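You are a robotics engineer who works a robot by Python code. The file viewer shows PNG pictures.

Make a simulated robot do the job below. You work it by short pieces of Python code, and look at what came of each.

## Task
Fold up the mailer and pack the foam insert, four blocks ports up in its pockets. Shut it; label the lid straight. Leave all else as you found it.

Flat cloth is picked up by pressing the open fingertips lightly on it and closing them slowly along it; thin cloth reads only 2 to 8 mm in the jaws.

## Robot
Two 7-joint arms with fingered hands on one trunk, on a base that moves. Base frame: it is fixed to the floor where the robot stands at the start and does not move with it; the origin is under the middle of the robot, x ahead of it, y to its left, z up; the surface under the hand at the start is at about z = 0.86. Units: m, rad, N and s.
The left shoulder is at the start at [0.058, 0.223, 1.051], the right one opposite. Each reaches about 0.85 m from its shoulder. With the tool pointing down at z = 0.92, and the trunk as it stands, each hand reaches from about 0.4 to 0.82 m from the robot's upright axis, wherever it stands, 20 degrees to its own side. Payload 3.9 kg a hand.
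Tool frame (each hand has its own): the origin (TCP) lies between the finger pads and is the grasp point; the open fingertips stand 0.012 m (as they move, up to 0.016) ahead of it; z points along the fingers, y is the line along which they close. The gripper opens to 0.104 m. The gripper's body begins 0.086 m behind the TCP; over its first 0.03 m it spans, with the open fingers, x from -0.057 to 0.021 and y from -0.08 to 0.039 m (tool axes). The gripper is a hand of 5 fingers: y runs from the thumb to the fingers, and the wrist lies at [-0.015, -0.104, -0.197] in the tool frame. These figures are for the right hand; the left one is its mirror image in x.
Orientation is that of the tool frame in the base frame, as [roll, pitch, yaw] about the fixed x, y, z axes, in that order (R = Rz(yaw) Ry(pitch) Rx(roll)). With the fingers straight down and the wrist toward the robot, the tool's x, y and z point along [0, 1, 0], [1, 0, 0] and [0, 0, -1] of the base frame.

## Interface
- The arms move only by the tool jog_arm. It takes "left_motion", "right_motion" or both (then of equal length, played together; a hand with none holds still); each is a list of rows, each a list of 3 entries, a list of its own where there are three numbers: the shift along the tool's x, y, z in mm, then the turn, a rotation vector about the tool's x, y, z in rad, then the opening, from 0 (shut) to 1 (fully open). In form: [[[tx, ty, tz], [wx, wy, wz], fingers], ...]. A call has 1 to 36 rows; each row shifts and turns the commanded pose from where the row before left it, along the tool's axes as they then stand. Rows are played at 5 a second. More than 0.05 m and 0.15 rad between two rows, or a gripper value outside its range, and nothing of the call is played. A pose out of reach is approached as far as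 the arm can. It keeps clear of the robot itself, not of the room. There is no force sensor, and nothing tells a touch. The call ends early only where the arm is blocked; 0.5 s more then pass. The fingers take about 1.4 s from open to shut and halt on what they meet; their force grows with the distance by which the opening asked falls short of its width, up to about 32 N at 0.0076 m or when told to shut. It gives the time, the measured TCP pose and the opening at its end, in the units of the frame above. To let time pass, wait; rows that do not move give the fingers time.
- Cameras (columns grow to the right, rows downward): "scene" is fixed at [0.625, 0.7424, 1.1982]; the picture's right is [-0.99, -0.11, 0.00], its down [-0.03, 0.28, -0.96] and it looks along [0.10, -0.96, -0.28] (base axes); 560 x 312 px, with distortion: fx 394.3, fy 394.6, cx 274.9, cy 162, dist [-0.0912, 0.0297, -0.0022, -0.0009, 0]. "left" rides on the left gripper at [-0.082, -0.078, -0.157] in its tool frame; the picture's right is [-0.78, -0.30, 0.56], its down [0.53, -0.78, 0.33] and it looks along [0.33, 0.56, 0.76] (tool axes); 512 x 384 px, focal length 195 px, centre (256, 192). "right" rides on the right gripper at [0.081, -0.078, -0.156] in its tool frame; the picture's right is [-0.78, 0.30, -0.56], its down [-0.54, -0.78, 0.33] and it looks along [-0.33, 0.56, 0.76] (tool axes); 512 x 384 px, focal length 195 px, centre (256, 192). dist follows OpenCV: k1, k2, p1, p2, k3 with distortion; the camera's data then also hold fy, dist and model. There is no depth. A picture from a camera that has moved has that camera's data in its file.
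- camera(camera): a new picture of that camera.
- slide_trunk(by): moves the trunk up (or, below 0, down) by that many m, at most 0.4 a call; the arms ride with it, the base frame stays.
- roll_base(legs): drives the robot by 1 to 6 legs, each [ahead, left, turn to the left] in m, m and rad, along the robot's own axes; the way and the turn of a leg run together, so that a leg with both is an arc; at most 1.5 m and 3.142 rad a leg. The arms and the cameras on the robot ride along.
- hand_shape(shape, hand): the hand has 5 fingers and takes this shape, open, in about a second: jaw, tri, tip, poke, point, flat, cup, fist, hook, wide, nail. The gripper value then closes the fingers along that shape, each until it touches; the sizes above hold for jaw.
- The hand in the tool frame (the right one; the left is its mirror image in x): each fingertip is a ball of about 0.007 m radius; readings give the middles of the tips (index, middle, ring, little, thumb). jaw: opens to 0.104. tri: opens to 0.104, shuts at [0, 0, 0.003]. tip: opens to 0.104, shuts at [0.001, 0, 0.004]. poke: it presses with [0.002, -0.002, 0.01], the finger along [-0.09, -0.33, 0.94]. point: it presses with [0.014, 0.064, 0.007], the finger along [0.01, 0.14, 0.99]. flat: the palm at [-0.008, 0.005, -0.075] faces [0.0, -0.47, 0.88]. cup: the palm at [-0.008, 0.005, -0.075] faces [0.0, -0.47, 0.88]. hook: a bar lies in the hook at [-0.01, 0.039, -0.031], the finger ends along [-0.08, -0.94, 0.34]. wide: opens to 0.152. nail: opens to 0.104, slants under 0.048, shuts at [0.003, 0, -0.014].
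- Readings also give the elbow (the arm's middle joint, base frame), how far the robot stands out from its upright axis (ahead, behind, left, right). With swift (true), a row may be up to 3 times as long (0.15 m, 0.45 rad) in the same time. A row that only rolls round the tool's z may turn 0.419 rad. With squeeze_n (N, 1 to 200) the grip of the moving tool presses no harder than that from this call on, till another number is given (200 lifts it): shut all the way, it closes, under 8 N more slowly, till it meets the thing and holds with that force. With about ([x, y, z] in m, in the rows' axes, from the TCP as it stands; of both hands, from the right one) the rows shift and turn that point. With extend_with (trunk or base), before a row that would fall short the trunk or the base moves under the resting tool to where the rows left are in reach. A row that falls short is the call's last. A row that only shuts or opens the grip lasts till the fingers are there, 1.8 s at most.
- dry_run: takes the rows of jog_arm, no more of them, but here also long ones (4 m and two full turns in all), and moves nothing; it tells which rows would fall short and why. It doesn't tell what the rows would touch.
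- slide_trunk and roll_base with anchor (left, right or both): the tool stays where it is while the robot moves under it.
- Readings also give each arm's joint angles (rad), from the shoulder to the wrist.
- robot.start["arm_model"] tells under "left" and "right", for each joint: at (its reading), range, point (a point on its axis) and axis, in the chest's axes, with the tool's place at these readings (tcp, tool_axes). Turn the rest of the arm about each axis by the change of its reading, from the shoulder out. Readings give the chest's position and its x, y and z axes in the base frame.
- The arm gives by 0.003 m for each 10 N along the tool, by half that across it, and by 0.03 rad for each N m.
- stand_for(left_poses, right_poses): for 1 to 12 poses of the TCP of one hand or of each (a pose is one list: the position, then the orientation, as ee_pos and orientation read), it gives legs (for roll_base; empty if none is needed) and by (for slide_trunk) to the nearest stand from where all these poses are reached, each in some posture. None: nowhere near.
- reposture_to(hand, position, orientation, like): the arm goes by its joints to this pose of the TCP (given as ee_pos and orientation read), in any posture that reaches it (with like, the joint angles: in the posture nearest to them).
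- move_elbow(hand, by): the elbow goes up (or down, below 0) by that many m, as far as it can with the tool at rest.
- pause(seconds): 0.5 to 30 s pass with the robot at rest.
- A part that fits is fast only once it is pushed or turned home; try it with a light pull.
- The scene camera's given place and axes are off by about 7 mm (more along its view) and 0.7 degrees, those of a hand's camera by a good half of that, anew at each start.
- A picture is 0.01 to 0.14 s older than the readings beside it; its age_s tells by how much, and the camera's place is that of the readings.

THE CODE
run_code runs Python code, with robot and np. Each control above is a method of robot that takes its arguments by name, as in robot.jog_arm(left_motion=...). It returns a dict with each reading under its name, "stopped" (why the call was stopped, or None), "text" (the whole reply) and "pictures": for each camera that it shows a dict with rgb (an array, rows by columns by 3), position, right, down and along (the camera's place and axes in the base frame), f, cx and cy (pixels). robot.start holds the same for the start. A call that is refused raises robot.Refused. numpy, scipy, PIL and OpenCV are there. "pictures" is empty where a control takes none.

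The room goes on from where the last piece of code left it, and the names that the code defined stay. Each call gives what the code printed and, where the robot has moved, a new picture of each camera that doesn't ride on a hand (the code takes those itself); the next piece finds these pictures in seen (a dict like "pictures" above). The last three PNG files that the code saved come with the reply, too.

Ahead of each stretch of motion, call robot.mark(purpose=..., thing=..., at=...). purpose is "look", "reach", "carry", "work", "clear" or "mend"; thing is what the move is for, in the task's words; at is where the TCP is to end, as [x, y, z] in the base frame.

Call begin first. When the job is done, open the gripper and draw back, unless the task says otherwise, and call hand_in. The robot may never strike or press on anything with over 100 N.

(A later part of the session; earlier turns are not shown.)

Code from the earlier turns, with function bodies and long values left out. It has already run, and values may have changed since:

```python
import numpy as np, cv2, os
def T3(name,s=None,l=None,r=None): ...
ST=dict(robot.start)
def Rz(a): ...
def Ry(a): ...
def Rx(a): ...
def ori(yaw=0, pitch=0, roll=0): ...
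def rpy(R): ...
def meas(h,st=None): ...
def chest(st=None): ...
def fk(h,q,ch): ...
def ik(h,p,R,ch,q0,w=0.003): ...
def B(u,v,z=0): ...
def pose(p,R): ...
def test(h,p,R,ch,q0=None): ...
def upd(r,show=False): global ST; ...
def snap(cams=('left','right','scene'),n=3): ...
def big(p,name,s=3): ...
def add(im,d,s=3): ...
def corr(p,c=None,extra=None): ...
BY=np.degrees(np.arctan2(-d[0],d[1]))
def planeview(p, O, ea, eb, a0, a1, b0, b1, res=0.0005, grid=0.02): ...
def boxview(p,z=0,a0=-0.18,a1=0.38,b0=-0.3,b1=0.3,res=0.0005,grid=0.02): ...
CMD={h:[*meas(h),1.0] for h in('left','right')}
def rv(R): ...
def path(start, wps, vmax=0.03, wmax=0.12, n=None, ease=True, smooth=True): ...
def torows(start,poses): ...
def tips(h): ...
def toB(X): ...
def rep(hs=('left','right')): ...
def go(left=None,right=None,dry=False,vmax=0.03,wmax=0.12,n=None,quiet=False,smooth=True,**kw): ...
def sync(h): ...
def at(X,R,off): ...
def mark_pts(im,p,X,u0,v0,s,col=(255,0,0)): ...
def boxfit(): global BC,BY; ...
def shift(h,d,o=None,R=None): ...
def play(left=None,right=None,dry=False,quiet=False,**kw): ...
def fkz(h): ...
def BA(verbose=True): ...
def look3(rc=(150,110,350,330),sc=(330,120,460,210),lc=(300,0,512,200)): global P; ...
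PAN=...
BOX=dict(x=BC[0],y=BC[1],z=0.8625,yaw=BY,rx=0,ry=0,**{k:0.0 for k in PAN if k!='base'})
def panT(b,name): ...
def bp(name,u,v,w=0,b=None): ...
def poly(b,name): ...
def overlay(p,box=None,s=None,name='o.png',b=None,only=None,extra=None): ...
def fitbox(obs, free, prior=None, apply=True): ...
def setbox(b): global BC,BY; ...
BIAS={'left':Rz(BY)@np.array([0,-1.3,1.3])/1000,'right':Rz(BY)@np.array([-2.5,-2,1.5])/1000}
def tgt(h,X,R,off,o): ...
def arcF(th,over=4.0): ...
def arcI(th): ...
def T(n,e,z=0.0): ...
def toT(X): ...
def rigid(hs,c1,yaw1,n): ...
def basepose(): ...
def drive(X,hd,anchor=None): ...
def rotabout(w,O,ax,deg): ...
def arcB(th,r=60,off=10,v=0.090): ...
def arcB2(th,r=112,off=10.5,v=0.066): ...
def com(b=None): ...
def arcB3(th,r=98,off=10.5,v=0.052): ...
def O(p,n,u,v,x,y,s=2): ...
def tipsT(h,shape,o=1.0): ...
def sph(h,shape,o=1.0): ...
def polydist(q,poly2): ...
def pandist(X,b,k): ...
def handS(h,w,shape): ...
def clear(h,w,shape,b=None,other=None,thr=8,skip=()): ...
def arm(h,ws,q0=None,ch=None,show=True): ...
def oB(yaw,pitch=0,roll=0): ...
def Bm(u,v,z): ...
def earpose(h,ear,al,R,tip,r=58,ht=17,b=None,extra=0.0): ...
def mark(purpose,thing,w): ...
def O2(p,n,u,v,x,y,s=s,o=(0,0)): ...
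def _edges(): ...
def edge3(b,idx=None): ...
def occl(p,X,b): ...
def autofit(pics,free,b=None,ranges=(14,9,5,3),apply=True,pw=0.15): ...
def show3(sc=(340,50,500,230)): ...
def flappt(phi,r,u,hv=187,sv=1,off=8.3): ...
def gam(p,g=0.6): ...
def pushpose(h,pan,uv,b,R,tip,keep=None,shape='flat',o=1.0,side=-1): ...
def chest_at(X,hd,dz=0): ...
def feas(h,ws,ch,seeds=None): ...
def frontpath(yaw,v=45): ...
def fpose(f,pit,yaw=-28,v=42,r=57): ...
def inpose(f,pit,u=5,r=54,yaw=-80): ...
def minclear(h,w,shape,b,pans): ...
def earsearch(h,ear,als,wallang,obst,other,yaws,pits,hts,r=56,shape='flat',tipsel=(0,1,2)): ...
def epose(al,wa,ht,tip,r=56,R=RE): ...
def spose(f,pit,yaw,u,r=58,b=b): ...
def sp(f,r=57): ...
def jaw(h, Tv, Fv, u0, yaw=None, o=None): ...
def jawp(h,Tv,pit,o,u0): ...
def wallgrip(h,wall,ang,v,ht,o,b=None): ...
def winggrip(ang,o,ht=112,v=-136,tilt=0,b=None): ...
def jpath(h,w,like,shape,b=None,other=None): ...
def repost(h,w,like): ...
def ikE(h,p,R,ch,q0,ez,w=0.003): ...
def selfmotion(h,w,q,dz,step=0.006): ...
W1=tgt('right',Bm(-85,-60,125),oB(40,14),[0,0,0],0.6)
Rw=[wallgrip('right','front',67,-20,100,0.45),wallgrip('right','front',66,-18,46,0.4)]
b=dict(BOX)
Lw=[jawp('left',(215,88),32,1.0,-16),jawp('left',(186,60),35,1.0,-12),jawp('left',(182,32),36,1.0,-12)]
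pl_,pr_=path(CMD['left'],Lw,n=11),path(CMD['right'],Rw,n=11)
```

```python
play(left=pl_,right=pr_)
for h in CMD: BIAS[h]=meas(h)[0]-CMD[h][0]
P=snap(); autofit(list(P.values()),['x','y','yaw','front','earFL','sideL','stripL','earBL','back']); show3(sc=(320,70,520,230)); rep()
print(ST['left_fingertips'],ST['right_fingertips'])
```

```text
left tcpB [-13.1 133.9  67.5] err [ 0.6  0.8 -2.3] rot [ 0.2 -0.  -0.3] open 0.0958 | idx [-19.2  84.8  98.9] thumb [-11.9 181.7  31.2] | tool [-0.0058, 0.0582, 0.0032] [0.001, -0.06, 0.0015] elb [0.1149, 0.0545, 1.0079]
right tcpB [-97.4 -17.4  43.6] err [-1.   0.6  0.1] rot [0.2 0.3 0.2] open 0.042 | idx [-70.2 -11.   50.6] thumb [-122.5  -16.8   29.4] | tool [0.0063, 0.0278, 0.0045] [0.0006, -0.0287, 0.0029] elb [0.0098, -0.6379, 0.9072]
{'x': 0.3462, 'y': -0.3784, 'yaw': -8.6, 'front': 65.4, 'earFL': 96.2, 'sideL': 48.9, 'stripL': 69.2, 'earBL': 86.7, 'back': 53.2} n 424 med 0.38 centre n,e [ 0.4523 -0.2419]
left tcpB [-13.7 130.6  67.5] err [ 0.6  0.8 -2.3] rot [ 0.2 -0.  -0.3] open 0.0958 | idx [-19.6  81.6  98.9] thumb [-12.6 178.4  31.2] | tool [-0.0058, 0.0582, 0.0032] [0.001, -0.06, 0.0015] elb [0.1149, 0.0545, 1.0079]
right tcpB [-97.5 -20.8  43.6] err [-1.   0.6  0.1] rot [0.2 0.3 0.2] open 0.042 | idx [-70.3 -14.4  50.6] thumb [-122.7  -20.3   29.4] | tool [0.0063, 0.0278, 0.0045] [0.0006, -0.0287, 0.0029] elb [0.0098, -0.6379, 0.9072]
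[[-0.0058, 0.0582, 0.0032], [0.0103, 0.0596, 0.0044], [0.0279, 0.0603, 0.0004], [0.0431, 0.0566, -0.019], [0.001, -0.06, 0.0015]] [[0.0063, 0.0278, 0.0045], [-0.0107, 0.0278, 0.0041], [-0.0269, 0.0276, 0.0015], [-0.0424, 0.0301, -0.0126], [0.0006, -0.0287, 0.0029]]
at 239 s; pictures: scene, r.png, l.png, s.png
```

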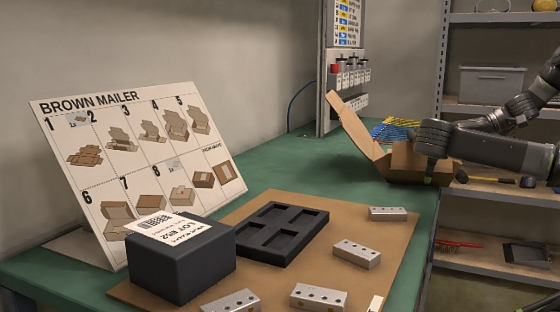

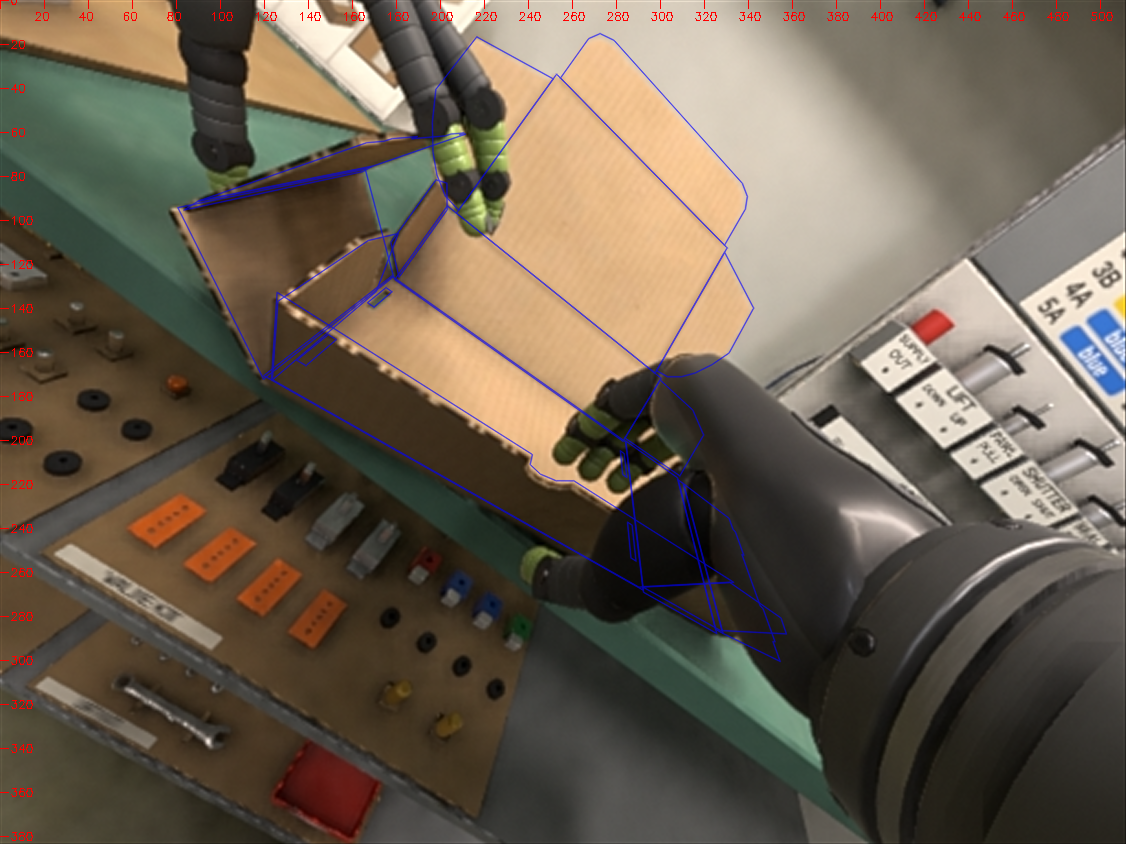

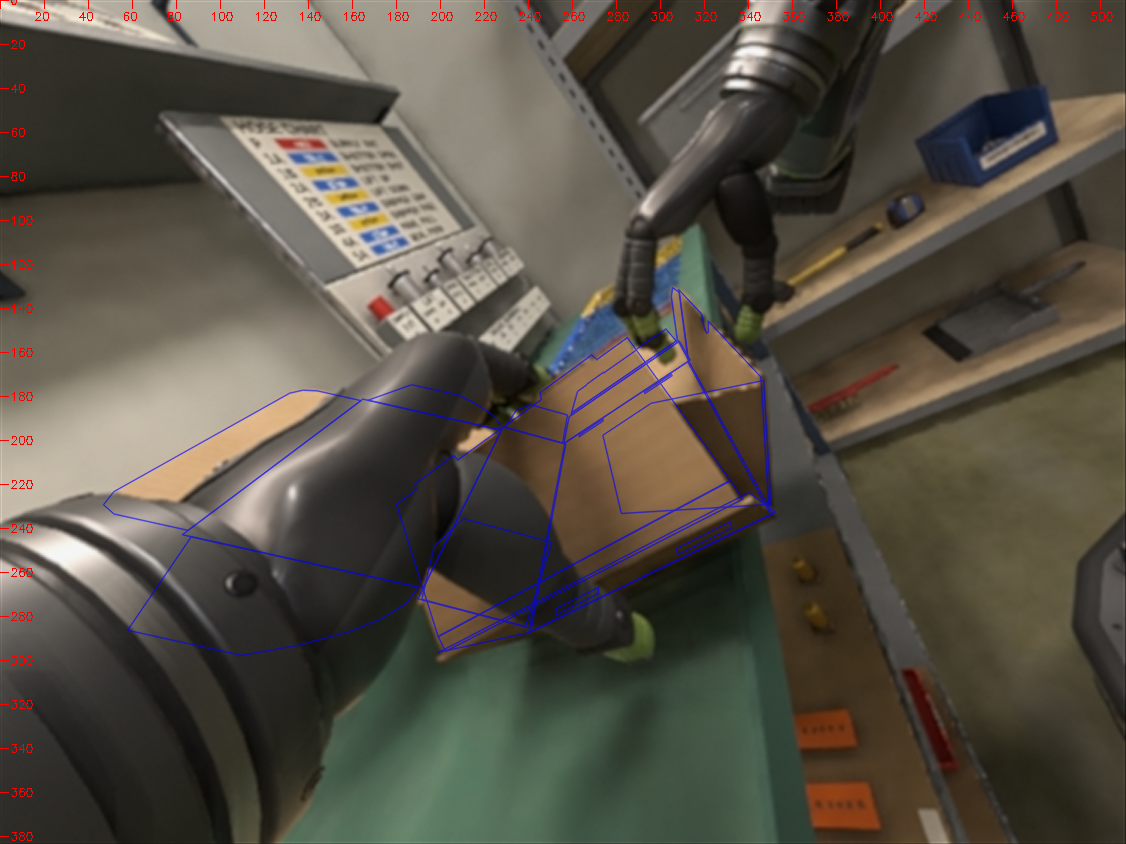

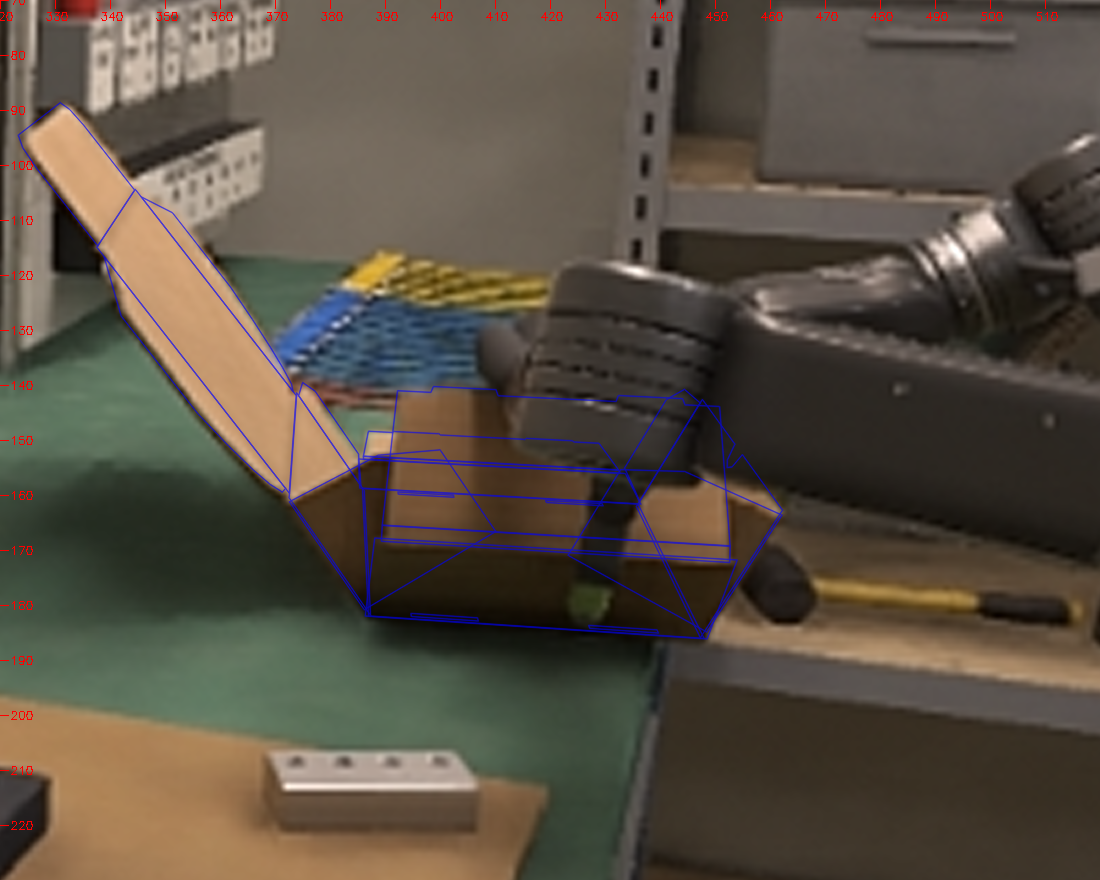

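```python
print(BOX)
print(PAN.keys())
rep()
```

```text
{'x': np.float64(0.34624933942111746), 'y': np.float64(-0.3784219577782048), 'z': 0.8625, 'yaw': np.float64(-8.61910602644961), 'rx': 0, 'ry': 0, 'front': np.float64(65.41455157512257), 'back': np.float64(53.18748772450267), 'lid': np.float64(-3.062301024963152), 'tuck': 0, 'earFL': np.float64(96.22790808762865), 'earBL': np.float64(86.67462029382867), 'wingL': 0, 'sideL': np.float64(48.91403720062876), 'stripL': np.float64(69.17436963899395), 'inL': 8, 'earFR': 0, 'earBR': 0.0, 'wingR': 0.0, 'sideR': 0.0, 'stripR': 0.0, 'inR': 0.0}
dict_keys(['base', 'front', 'back', 'lid', 'tuck', 'earFL', 'earBL', 'wingL', 'sideL', 'stripL', 'inL', 'earFR', 'earBR', 'wingR', 'sideR', 'stripR', 'inR'])
left tcpB [-13.7 130.6  67.5] err [ 0.6  0.8 -2.3] rot [ 0.2 -0.  -0.3] open 0.0958 | idx [-19.6  81.6  98.9] thumb [-12.6 178.4  31.2] | tool [-0.0058, 0.0582, 0.0032] [0.001, -0.06, 0.0015] elb [0.1149, 0.0545, 1.0079]
right tcpB [-97.5 -20.8  43.6] err [-1.   0.6  0.1] rot [0.2 0.3 0.2] open 0.042 | idx [-70.3 -14.4  50.6] thumb [-122.7  -20.3   29.4] | tool [0.0063, 0.0278, 0.0045] [0.0006, -0.0287, 0.0029] elb [0.0098, -0.6379, 0.9072]
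at 239 s; pictures: none, as the robot has not moved
```

```python
print(PAN)
P=snap(); show3()
```

```text
{'base': (None, None, None, [(-76.5, -118), (-76.5, 118), (76.5, 118), (76.5, -118)]), 'front': ('base', (-76.5, 0), (-1, 0), [(-76.5, 115), (-146.3, 115), (-146.3, 11), (-138, 7), (-135.5, 0), (-138, -7), (-146.3, -11), (-146.3, -115), (-76.5, -115)]), 'back': ('base', (76.5, 0), (1, 0), [(76.5, 115), (146, 115), (146, -115), (76.5, -115)]), 'lid': ('back', (146, 0), (1, 0), [(146, 107), (295.5, 107), (295.5, -107), (146, -107)]), 'tuck': ('lid', (295.5, 0), (1, 0), [(295.5, 103), (342, 103), (354, 98), (360, 86), (360, -86), (354, -98), (342, -103), (295.5, -103)]), 'earFL': ('front', (0, 115), (0, 1), [(-80, 115), (-144, 115), (-141, 162), (-128, 187), (-81, 187)]), 'earBL': ('back', (0, 115), (0, 1), [(80, 115), (144, 115), (141, 162), (128, 187), (81, 187)]), 'wingL': ('lid', (0, 107), (0, 1), [(149, 107), (151, 120), (160, 133), (172, 144), (190, 156), (212, 167), (268, 167), (290, 107)]), 'sideL': ('base', (0, 118), (0, 1), [(-78, 118), (-78, 187), (78, 187), (78, 118)]), 'stripL': ('sideL', (0, 187), (0, 1), [(-75, 187), (-75, 194.5), (75, 194.5), (75, 187)]), 'inL': ('stripL', (0, 194.5), (0, 1), [(-75, 194.5), (-71, 261), (-56, 261), (-55, 264), (-27, 264), (-26, 261), (26, 261), (27, 264), (55, 264), (56, 261), (71, 261), (75, 194.5)]), 'earFR': ('front', (0, -115), (0, -1), [(-80, -115), (-144, -115), (-141, -162), (-128, -187), (-81, -187)]), 'earBR': ('back', (0, -115), (0, -1), [(80, -115), (144, -115), (141, -162), (128, -187), (81, -187)]), 'wingR': ('lid', (0, -107), (0, -1), [(149, -107), (151, -120), (160, -133), (172, -144), (190, -156), (212, -167), (268, -167), (290, -107)]), 'sideR': ('base', (0, -118), (0, -1), [(-78, -118), (-78, -187),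 (78, -187), (78, -118)]), 'stripR': ('sideR', (0, -187), (0, -1), [(-75, -187), (-75, -194.5), (75, -194.5), (75, -187)]), 'inR': ('stripR', (0, -194.5), (0, -1), [(-75, -194.5), (-71, -261), (-56, -261), (-55, -264), (-27, -264), (-26, -261), (26, -261), (27, -264), (55, -264), (56, -261), (71, -261), (75, -194.5)])}
at 242 s; pictures: r.png, l.png, s.png
```

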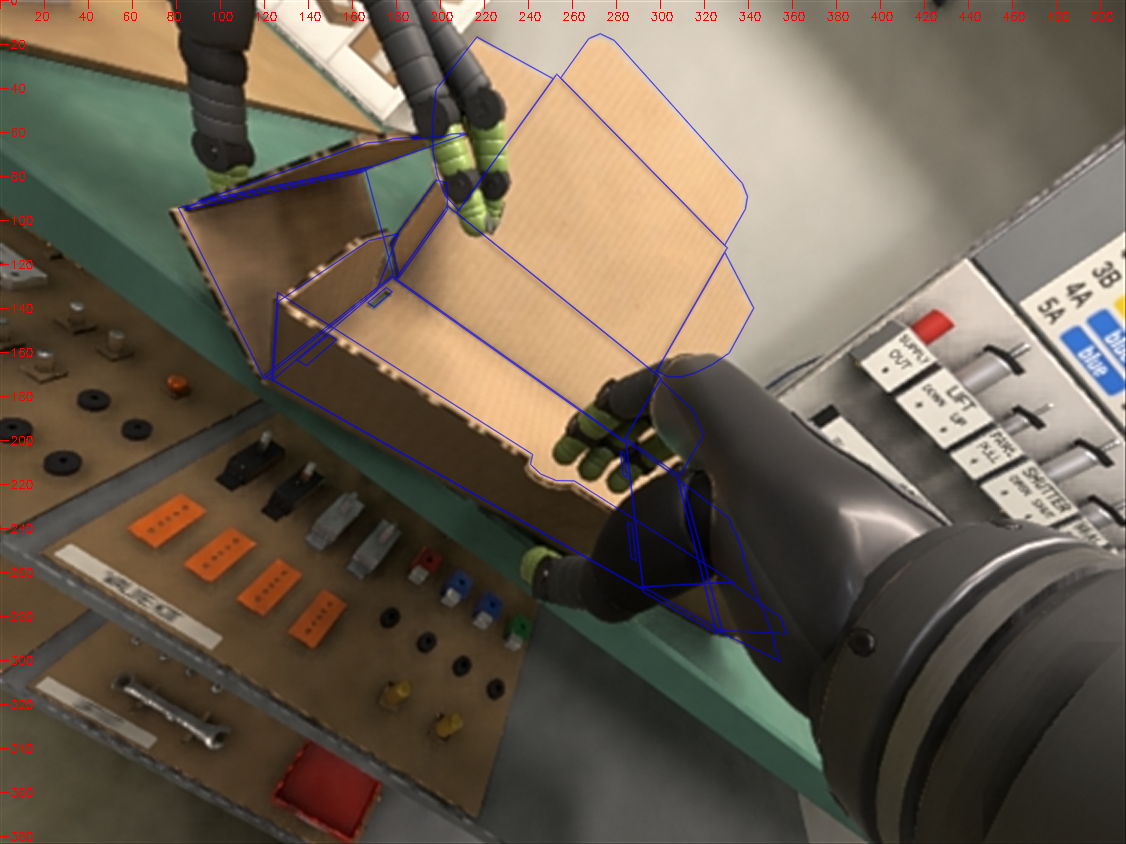

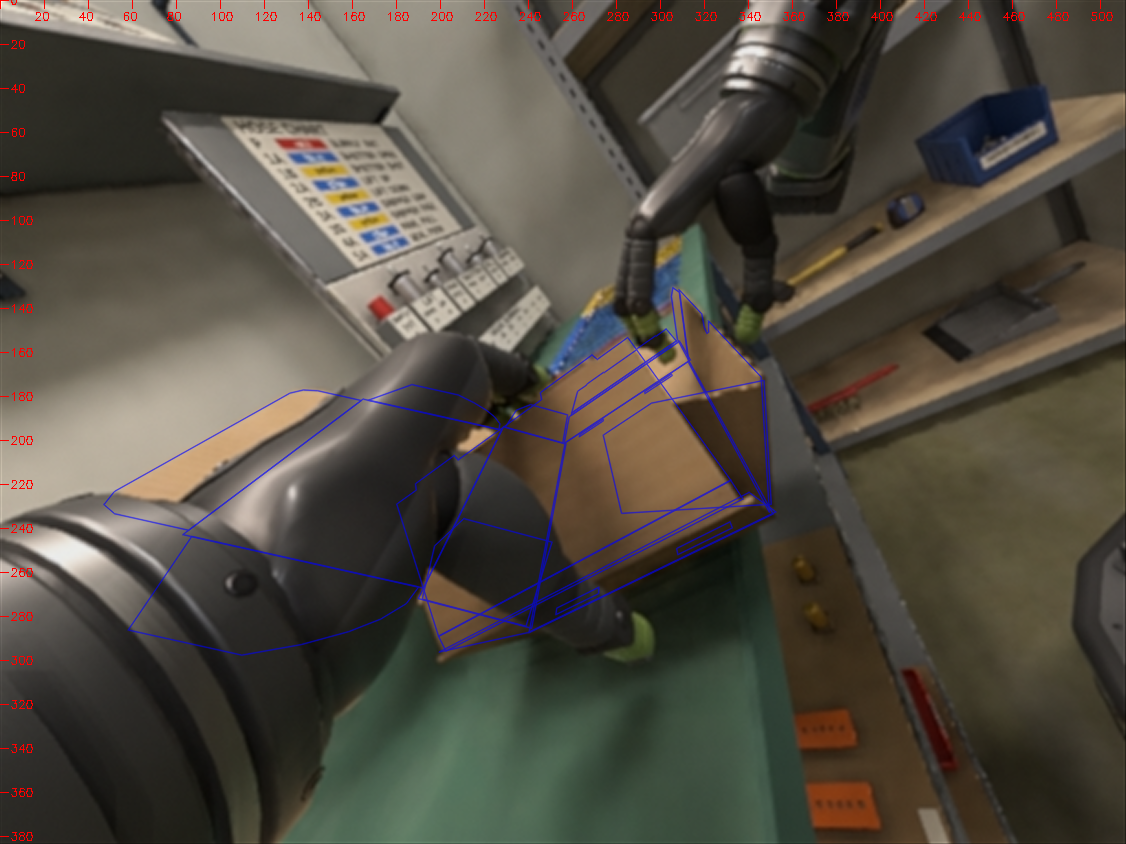

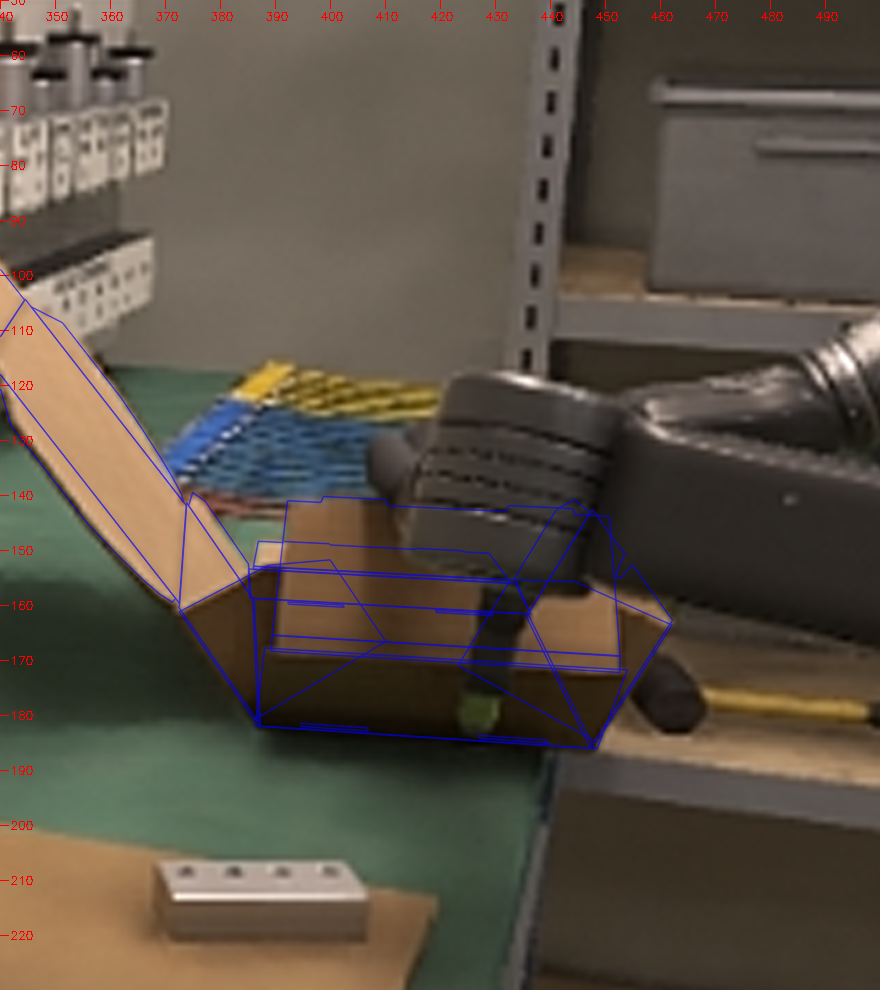

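```python
w0=wallgrip('right','front',66,-18,46,0)
ws=[wallgrip('right','front',a,-18,46,0) for a in (72,78,85,91)]
ws=[(w[0]-np.array([0,0,0.001]),w[1],w[2]) for w in ws]
mark('reach','mailer front wall',w0)
play(right=[(CMD['right'][0],CMD['right'][1],0.0)])
mark('work','mailer front wall',ws[-1])
go(right=ws,n=8)
P=snap(); 
b=dict(BOX,front=91); setbox(b)
autofit(list(P.values()),['x','y','yaw','front','earFL','sideL','stripL','back'])
show3()
```

```text
right tcpB [-97.6 -20.6  43.8] err [-1.   0.8  0.3] rot [0.1 0.2 0.3] open 0.0002 | idx [-91.2 -15.3  41.6] thumb [-102.5  -21.2   38.7] | tool [0.0053, 0.005, 0.0046] [-0.0005, -0.0066, 0.0027] elb [0.0098, -0.6379, 0.9072]
right tcpB [-74.1 -16.8  48. ] err [0.6 1.9 1.3] rot [0.1 0.1 0.2] open 0.0002 | idx [-67.8 -11.7  43.5] thumb [-80.3 -15.   46.3] | tool [0.005, 0.0064, 0.0044] [0.0018, -0.0062, 0.0018] elb [0.0594, -0.6103, 0.9357]
{'x': 0.3489, 'y': -0.3846, 'yaw': -15.1, 'front': 87.7, 'earFL': 95.1, 'sideL': 47.8, 'stripL': 67.8, 'back': 53.9} n 366 med 0.28 centre n,e [ 0.4569 -0.2469]
at 246 s; pictures: scene, r.png, l.png, s.png
```

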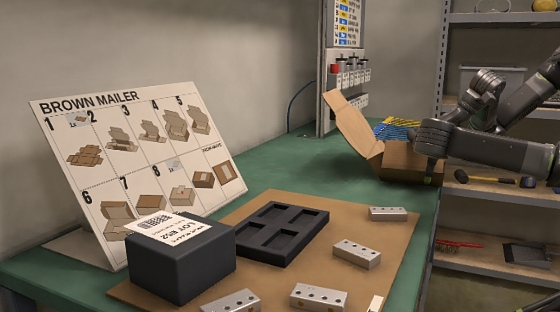

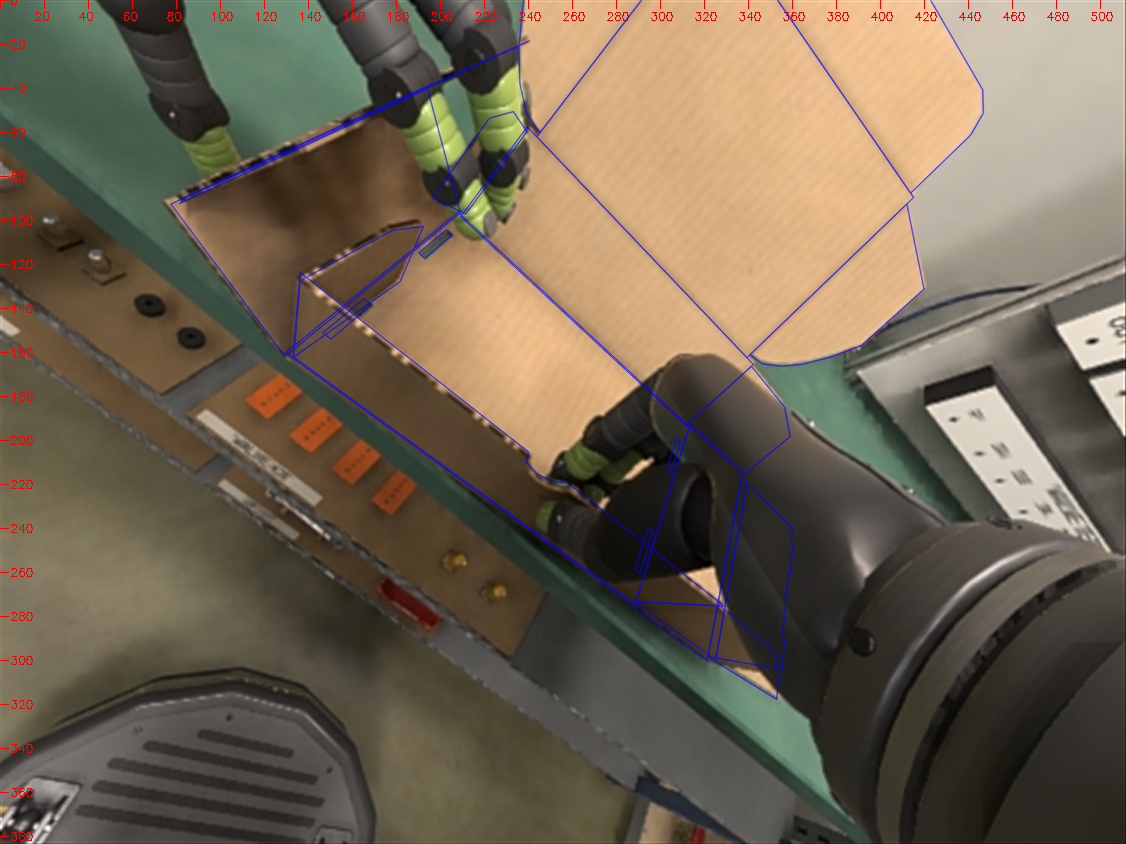

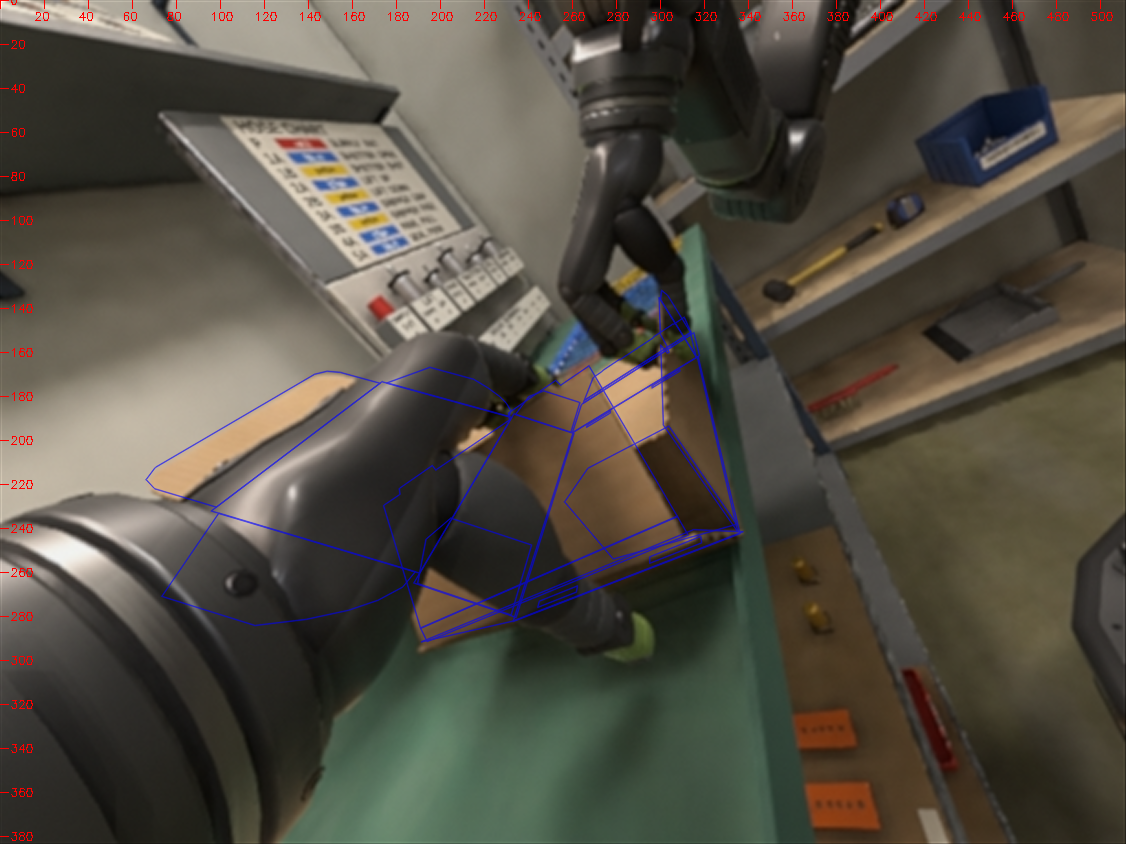

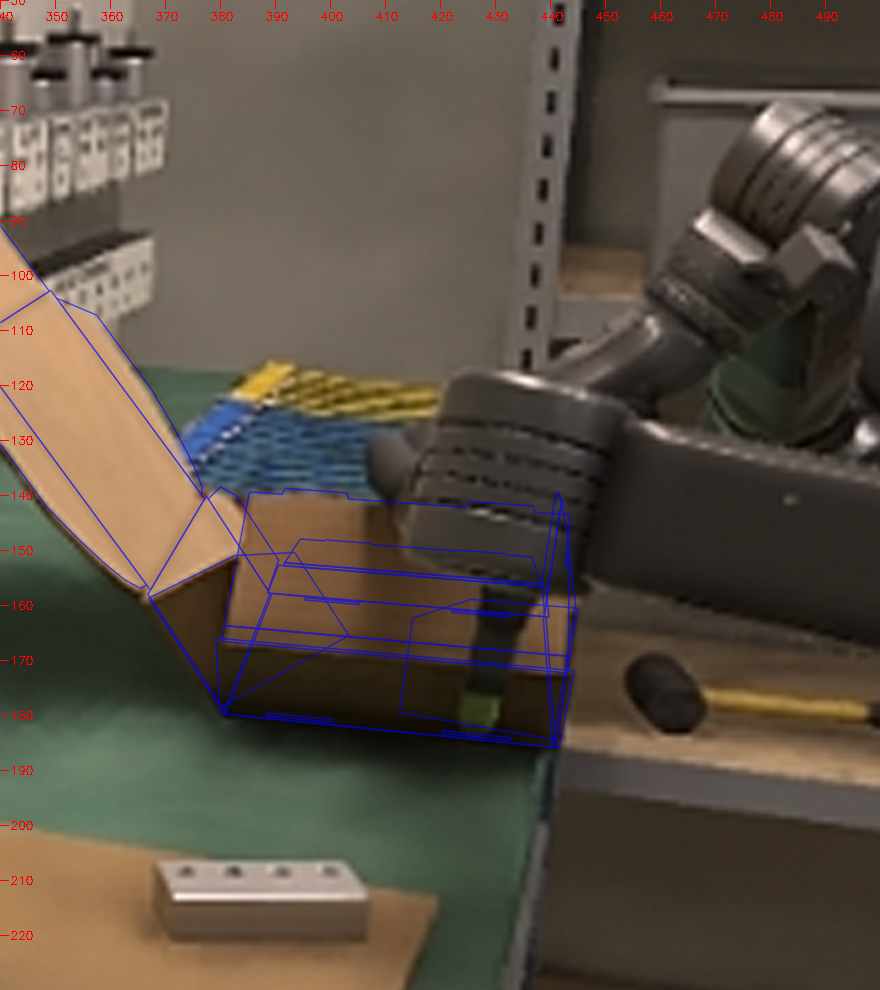

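```python
b=autofit(list(P.values()),['x','y','z','rx','ry','yaw','front','earFL','earBL','sideL','stripL','back','lid'],apply=False)
b=autofit(list(P.values()),['x','y','yaw','front','earFL','earBL','sideL','stripL','back','lid'])
rep()
print(BIAS)
for k in ['earFL','earBL']:
    for pt in PAN[k][3]:
        print(k,pt,(toB(bp(k,pt[0],pt[1],-1.25))*1000).round(1))
for k,pts in [('sideL',[(0,187)]),('stripL',[(0,194.5)]),('inL',[(0,261),(0,264)])]:
    for pt in pts: print(k,pt,(toB(bp(k,pt[0],pt[1],-1.25))*1000).round(1))
print(clear('left',CMD['left'],'jaw',other=('right',CMD['right'],'jaw'),thr=20))
big(P['right'],name='r.png',s=2.2) if False else None
```

```text
{'x': 0.3486, 'y': -0.3847, 'z': 0.8629, 'rx': -0.2, 'ry': 0.3, 'yaw': -15.2, 'front': 87.3, 'earFL': 95.2, 'earBL': 85.8, 'sideL': 48.0, 'stripL': 67.8, 'back': 54.4, 'lid': -3.4} n 371 med 0.26 centre n,e [ 0.4566 -0.2471]
{'x': 0.349, 'y': -0.3847, 'yaw': -15.1, 'front': 87.5, 'earFL': 95.1, 'earBL': 86.0, 'sideL': 47.9, 'stripL': 67.3, 'back': 54.5, 'lid': -3.8} n 367 med 0.25 centre n,e [ 0.4569 -0.2469]
left tcpB [-32.7 133.7  67.3] err [ 0.5  1.  -2.5] rot [ 0.2 -0.  -0.3] open 0.0958 | idx [-33.   84.3  98.8] thumb [-37.1 181.3  30.9] | tool [-0.0058, 0.0582, 0.0032] [0.001, -0.06, 0.0015] elb [0.1142, 0.0558, 1.0038]
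right tcpB [-75.9 -19.7  48. ] err [0.4 1.9 1.3] rot [0.1 0.1 0.2] open 0.0002 | idx [-70.3 -14.   43.5] thumb [-82.3 -18.7  46.3] | tool [0.005, 0.0064, 0.0044] [0.0018, -0.0062, 0.0018] elb [0.0594, -0.6103, 0.9357]
{'left': array([ 0.00075815,  0.00070659, -0.00228515]), 'right': array([-8.82634739e-04,  7.64846548e-04,  8.62725755e-05])}
earFL (-80, 115) [-76.7 115.    2.2]
earFL (-144, 115) [-79.5 115.   66.2]
earFL (-141, 162) [-32.6 110.8  65.2]
earFL (-128, 187) [ -7.1 108.5  53.4]
earFL (-81, 187) [ -5.1 108.5   6.4]
earBL (80, 115) [ 78.5 115.    1.6]
earBL (144, 115) [115.7 115.   53.7]
earBL (141, 162) [ 75.8 118.3  78.5]
earBL (128, 187) [ 48.  120.   82.4]
earBL (81, 187) [ 20.7 120.   44.2]
sideL (0, 187) [ -0.  164.3  49.9]
stripL (0, 194.5) [  0.  161.1  56.7]
inL (0, 261) [  0.  124.8 112.4]
inL (0, 264) [  0.  123.1 114.9]
['sideL:th 14', 'stripL:th 14', 'inL:lit 10']
at 246 s; pictures: none, as the robot has not moved
```

```python
def thumbpt(th,r=50,off=9.3):
    t=np.radians(th); return (118+r*np.cos(t)+off*np.sin(t),-1.25+r*np.sin(t)-off*np.cos(t))
def jawp2(h,Tv,pit,o,u0,yaw=90):
    sv=1 if h=='left' else -1; return tgt(h,Bm(u0,sv*Tv[0],Tv[1]),oB(-yaw*sv,pit),tipsT(h,'jaw',o)[4],o)
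seq=[(46,38,1.0,-18),(58,40,1.0,-14),(70,38,0.95,-14),(80,35,0.85,-14),(90,32,0.75,-14)]
WL=[jawp2('left',thumbpt(th),p,o,u) for th,p,o,u in seq]
for (th,p,o,u),w in zip(seq,WL):
    b=dict(BOX,sideL=max(th,48))
    X,r,lab=handS('left',w,'jaw')
    print(th,(toB(X[0])*1000).round(),clear('left',w,'jaw',b,other=('right',CMD['right'],'jaw'),thr=14))
O=bp('base',-76.5,0,-1.25); ax=Rz(BY)@np.array([0,1,0])
wr=rotabout(CMD['right'],O,ax,3); wr=(wr[0]-np.array([0,0,0.002]),wr[1],wr[2])
print((toB(wr[0])*1000).round(1),(toB(CMD['right'][0])*1000).round(1))
go(left=WL,right=[wr],dry=True,n=12)
arm('left',WL);
```

```text
46 [-24.  65. 101.] ['sideL:th -3', 'stripL:th -3', 'inL:th 4']
58 [-20.  61. 112.] ['sideL:th -1', 'stripL:th 0', 'inL:th 7']
70 [-20.  54. 112.] ['sideL:thT 0', 'stripL:th 5', 'inL:th 12']
80 [-20.  51. 105.] ['sideL:thT 0', 'stripL:th 7', 'inL:idxT 6']
90 [-20.  48.  97.] ['earFL:thT 9', 'sideL:thT 0', 'stripL:th 10', 'inL:midT 1']
[-73.8 -21.6  44.6] [-76.3 -21.6  46.7]
12 rows: ['every row is in reach']
left [ 0.93  0.54 -0.72  1.08  2.16 -1.49 -1.47] err 0.0 0.0 elbB [-306.  333.  149.] wrB [ -4. 316. 160.]
left [ 0.94  0.52 -0.71  1.06  2.18 -1.49 -1.46] err 0.0 0.0 elbB [-302.  329.  150.] wrB [  0. 314. 163.]
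left [ 0.95  0.53 -0.73  1.1   2.16 -1.47 -1.43] err 0.0 0.0 elbB [-301.  330.  152.] wrB [  0. 303. 173.]
left [ 0.97  0.53 -0.75  1.14  2.12 -1.44 -1.39] err 0.0 0.0 elbB [-299.  331.  155.] wrB [  0. 292. 182.]
left [ 0.98  0.53 -0.78  1.17  2.08 -1.42 -1.36] err 0.0 0.0 elbB [-297.  331.  158.] wrB [  0. 281. 190.]
left [ 0.98  0.53 -0.78  1.17  2.08 -1.42 -1.36] err 0.0 0.0 elbB [-297.  331.  158.] wrB [  0. 281. 190.]
at 248 s; pictures: scene
```

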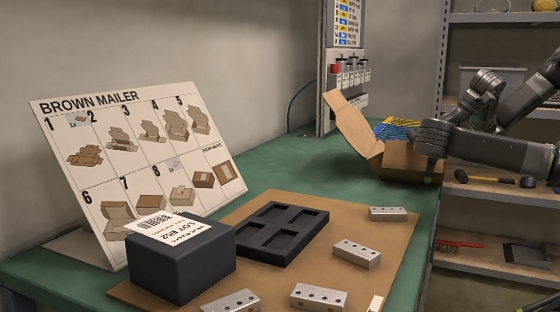

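```python
WL[0]=jawp2('left',thumbpt(46,off=12),38,1.0,-20)
WL[-1]=jawp2('left',thumbpt(90),33,0.77,-14)
mark('work','mailer left side wall',WL[-1])
L=path(CMD['left'],WL,n=13); R_=path(CMD['right'],[wr],n=3)
play(left=L,right=R_)
P=snap(); setbox(dict(BOX,sideL=89,front=90,earBL=110))
autofit(list(P.values()),['x','y','yaw','front','earFL','earBL','sideL','stripL','back'])
show3()
```

```text
left tcpB [-13.6  88.2  78.4] err [ 1.   0.9 -0.7] rot [ 0.2 -0.1  0.1] open 0.0964 | idx [-18.1  44.8  99.1] thumb [-14.3 128.2  47.6] | tool [-0.0046, 0.0477, 0.0061] [-0.0007, -0.0503, 0.0042] elb [0.1502, 0.013, 1.0183]
right tcpB [-74.2 -19.9  48.5] err [-0.4  1.7  3.9] rot [ 0.2 -0.1  0.1] open 0.0002 | idx [-70.5 -13.1  43.5] thumb [-80.7 -18.8  47.1] | tool [0.0063, 0.0048, 0.0047] [0.0018, -0.0062, 0.0018] elb [0.0725, -0.6227, 0.9555]
{'x': 0.3485, 'y': -0.3842, 'yaw': -15.0, 'front': 90.8, 'earFL': 73.8, 'earBL': 94.2, 'sideL': 87.5, 'stripL': 63.6, 'back': 56.4} n 406 med 0.29 centre n,e [ 0.4564 -0.2466]
at 252 s; pictures: scene, r.png, l.png, s.png
```

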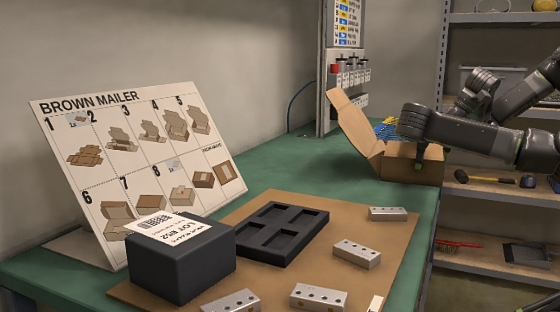

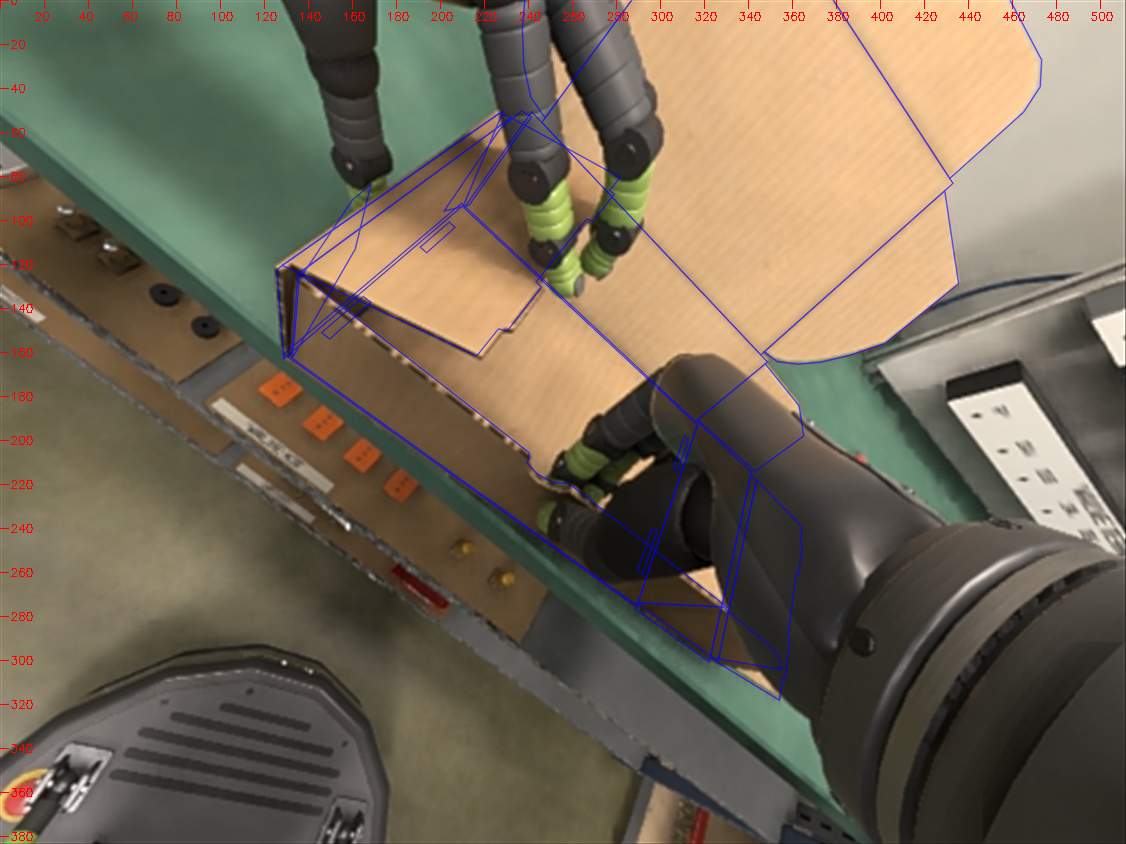

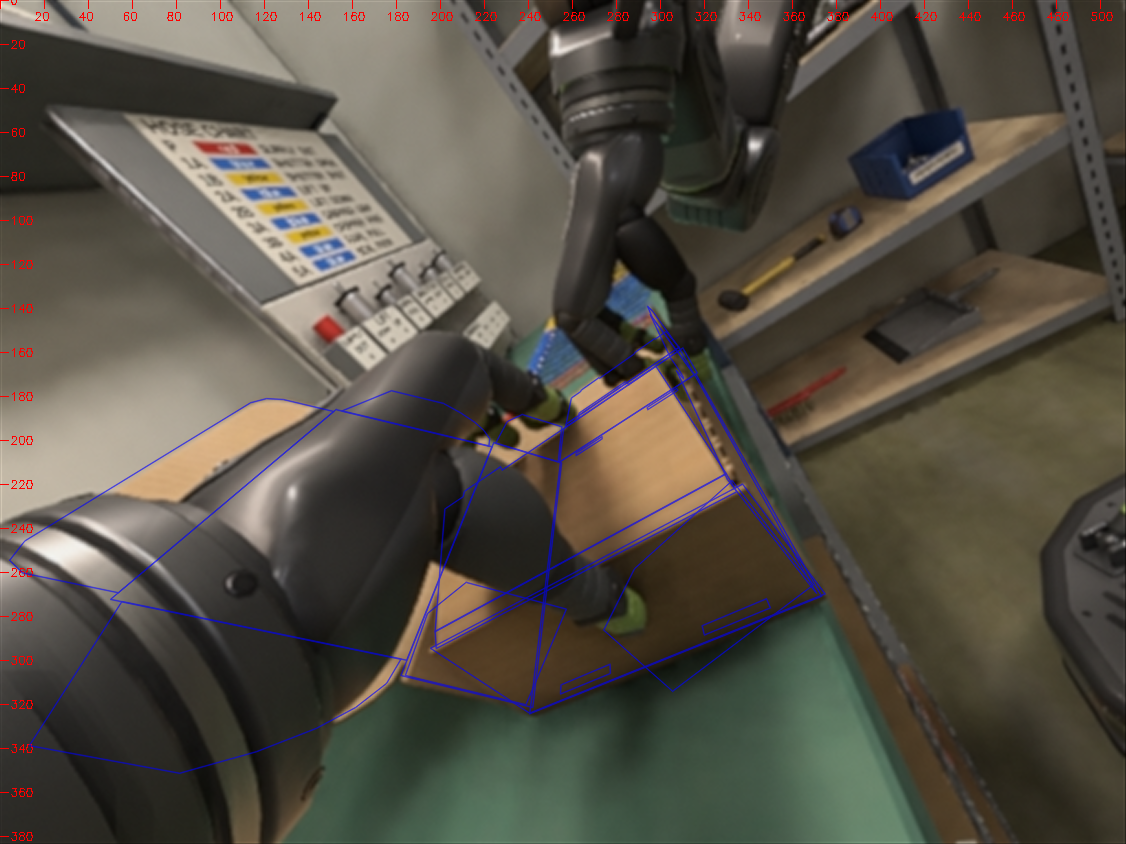

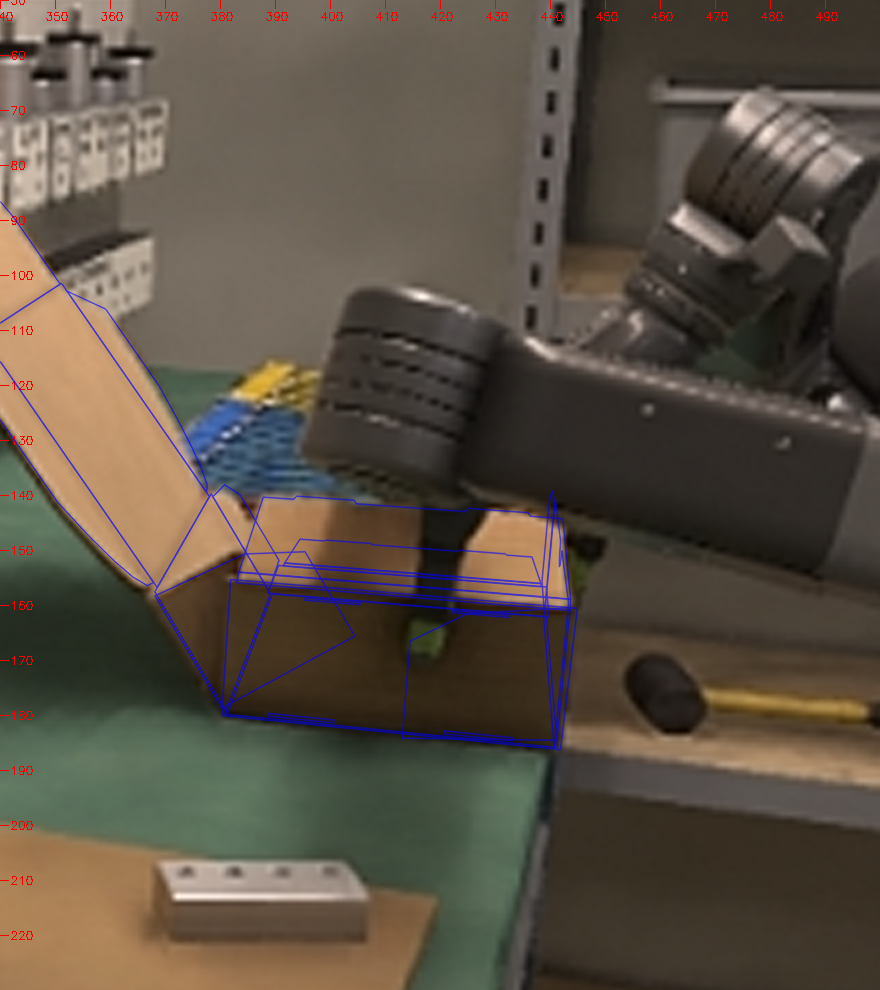

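```python
BOX['earFL']=95; BOX['earBL']=119
W=[jaw('left',(126.8,48.5),(55,88),-14),jaw('left',(126.3,48.5),(62,75),-14)]
for w in W: print(w[2],clear('left',w,'jaw',dict(BOX,sideL=90,stripL=82),other=('right',CMD['right'],'jaw'),thr=14))
mark('work','mailer left inner wall',W[-1])
go(left=W,n=5)
P=snap(); setbox(dict(BOX,sideL=90,stripL=82,earBL=135))
autofit(list(P.values()),['x','y','yaw','front','sideL','stripL','back'])
print((toB(np.array(ST['left_ee_pos'])+np.array(ST['left_fingertips'])@meas('left')[1].T)*1000).round(1))
overlay(P['right'],box=(110,20,330,200),name='r.png',s=5); overlay(P['left'],box=(160,140,400,340),name='l.png',s=4.5); overlay(P['scene'],box=(340,90,470,200),name='s.png',s=8)
```

```text
0.6437316666098347 ['earFL:thT 8', 'sideL:thT -0', 'stripL:th 9', 'inL:midT 10']
0.5244872593695877 ['earFL:thT 7', 'sideL:thT -1', 'stripL:th 8', 'inL:midT -3']
left tcpB [-12.8  91.2  71.3] err [ 1.8 -2.6  4.8] rot [-0.6 -0.  -0.3] open 0.0867 | idx [-17.2  43.2  86.6] thumb [-12.2 127.5  51.6] | tool [-0.0041, 0.0502, 0.0047] [0.0003, -0.0411, 0.0039] elb [0.1546, 0.016, 1.0375]
{'x': 0.3488, 'y': -0.3844, 'yaw': -15.2, 'front': 90.4, 'sideL': 85.8, 'stripL': 71.2, 'back': 57.8} n 403 med 0.25 centre n,e [ 0.4567 -0.2468]
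[[-17.6  43.3  86.6]
 [ -2.6  43.7  87.1]
 [ 14.   46.3  90.8]
 [ 28.4  51.8 104.1]
 [-12.9 127.6  51.6]]
at 253 s; pictures: scene, r.png, l.png, s.png
```

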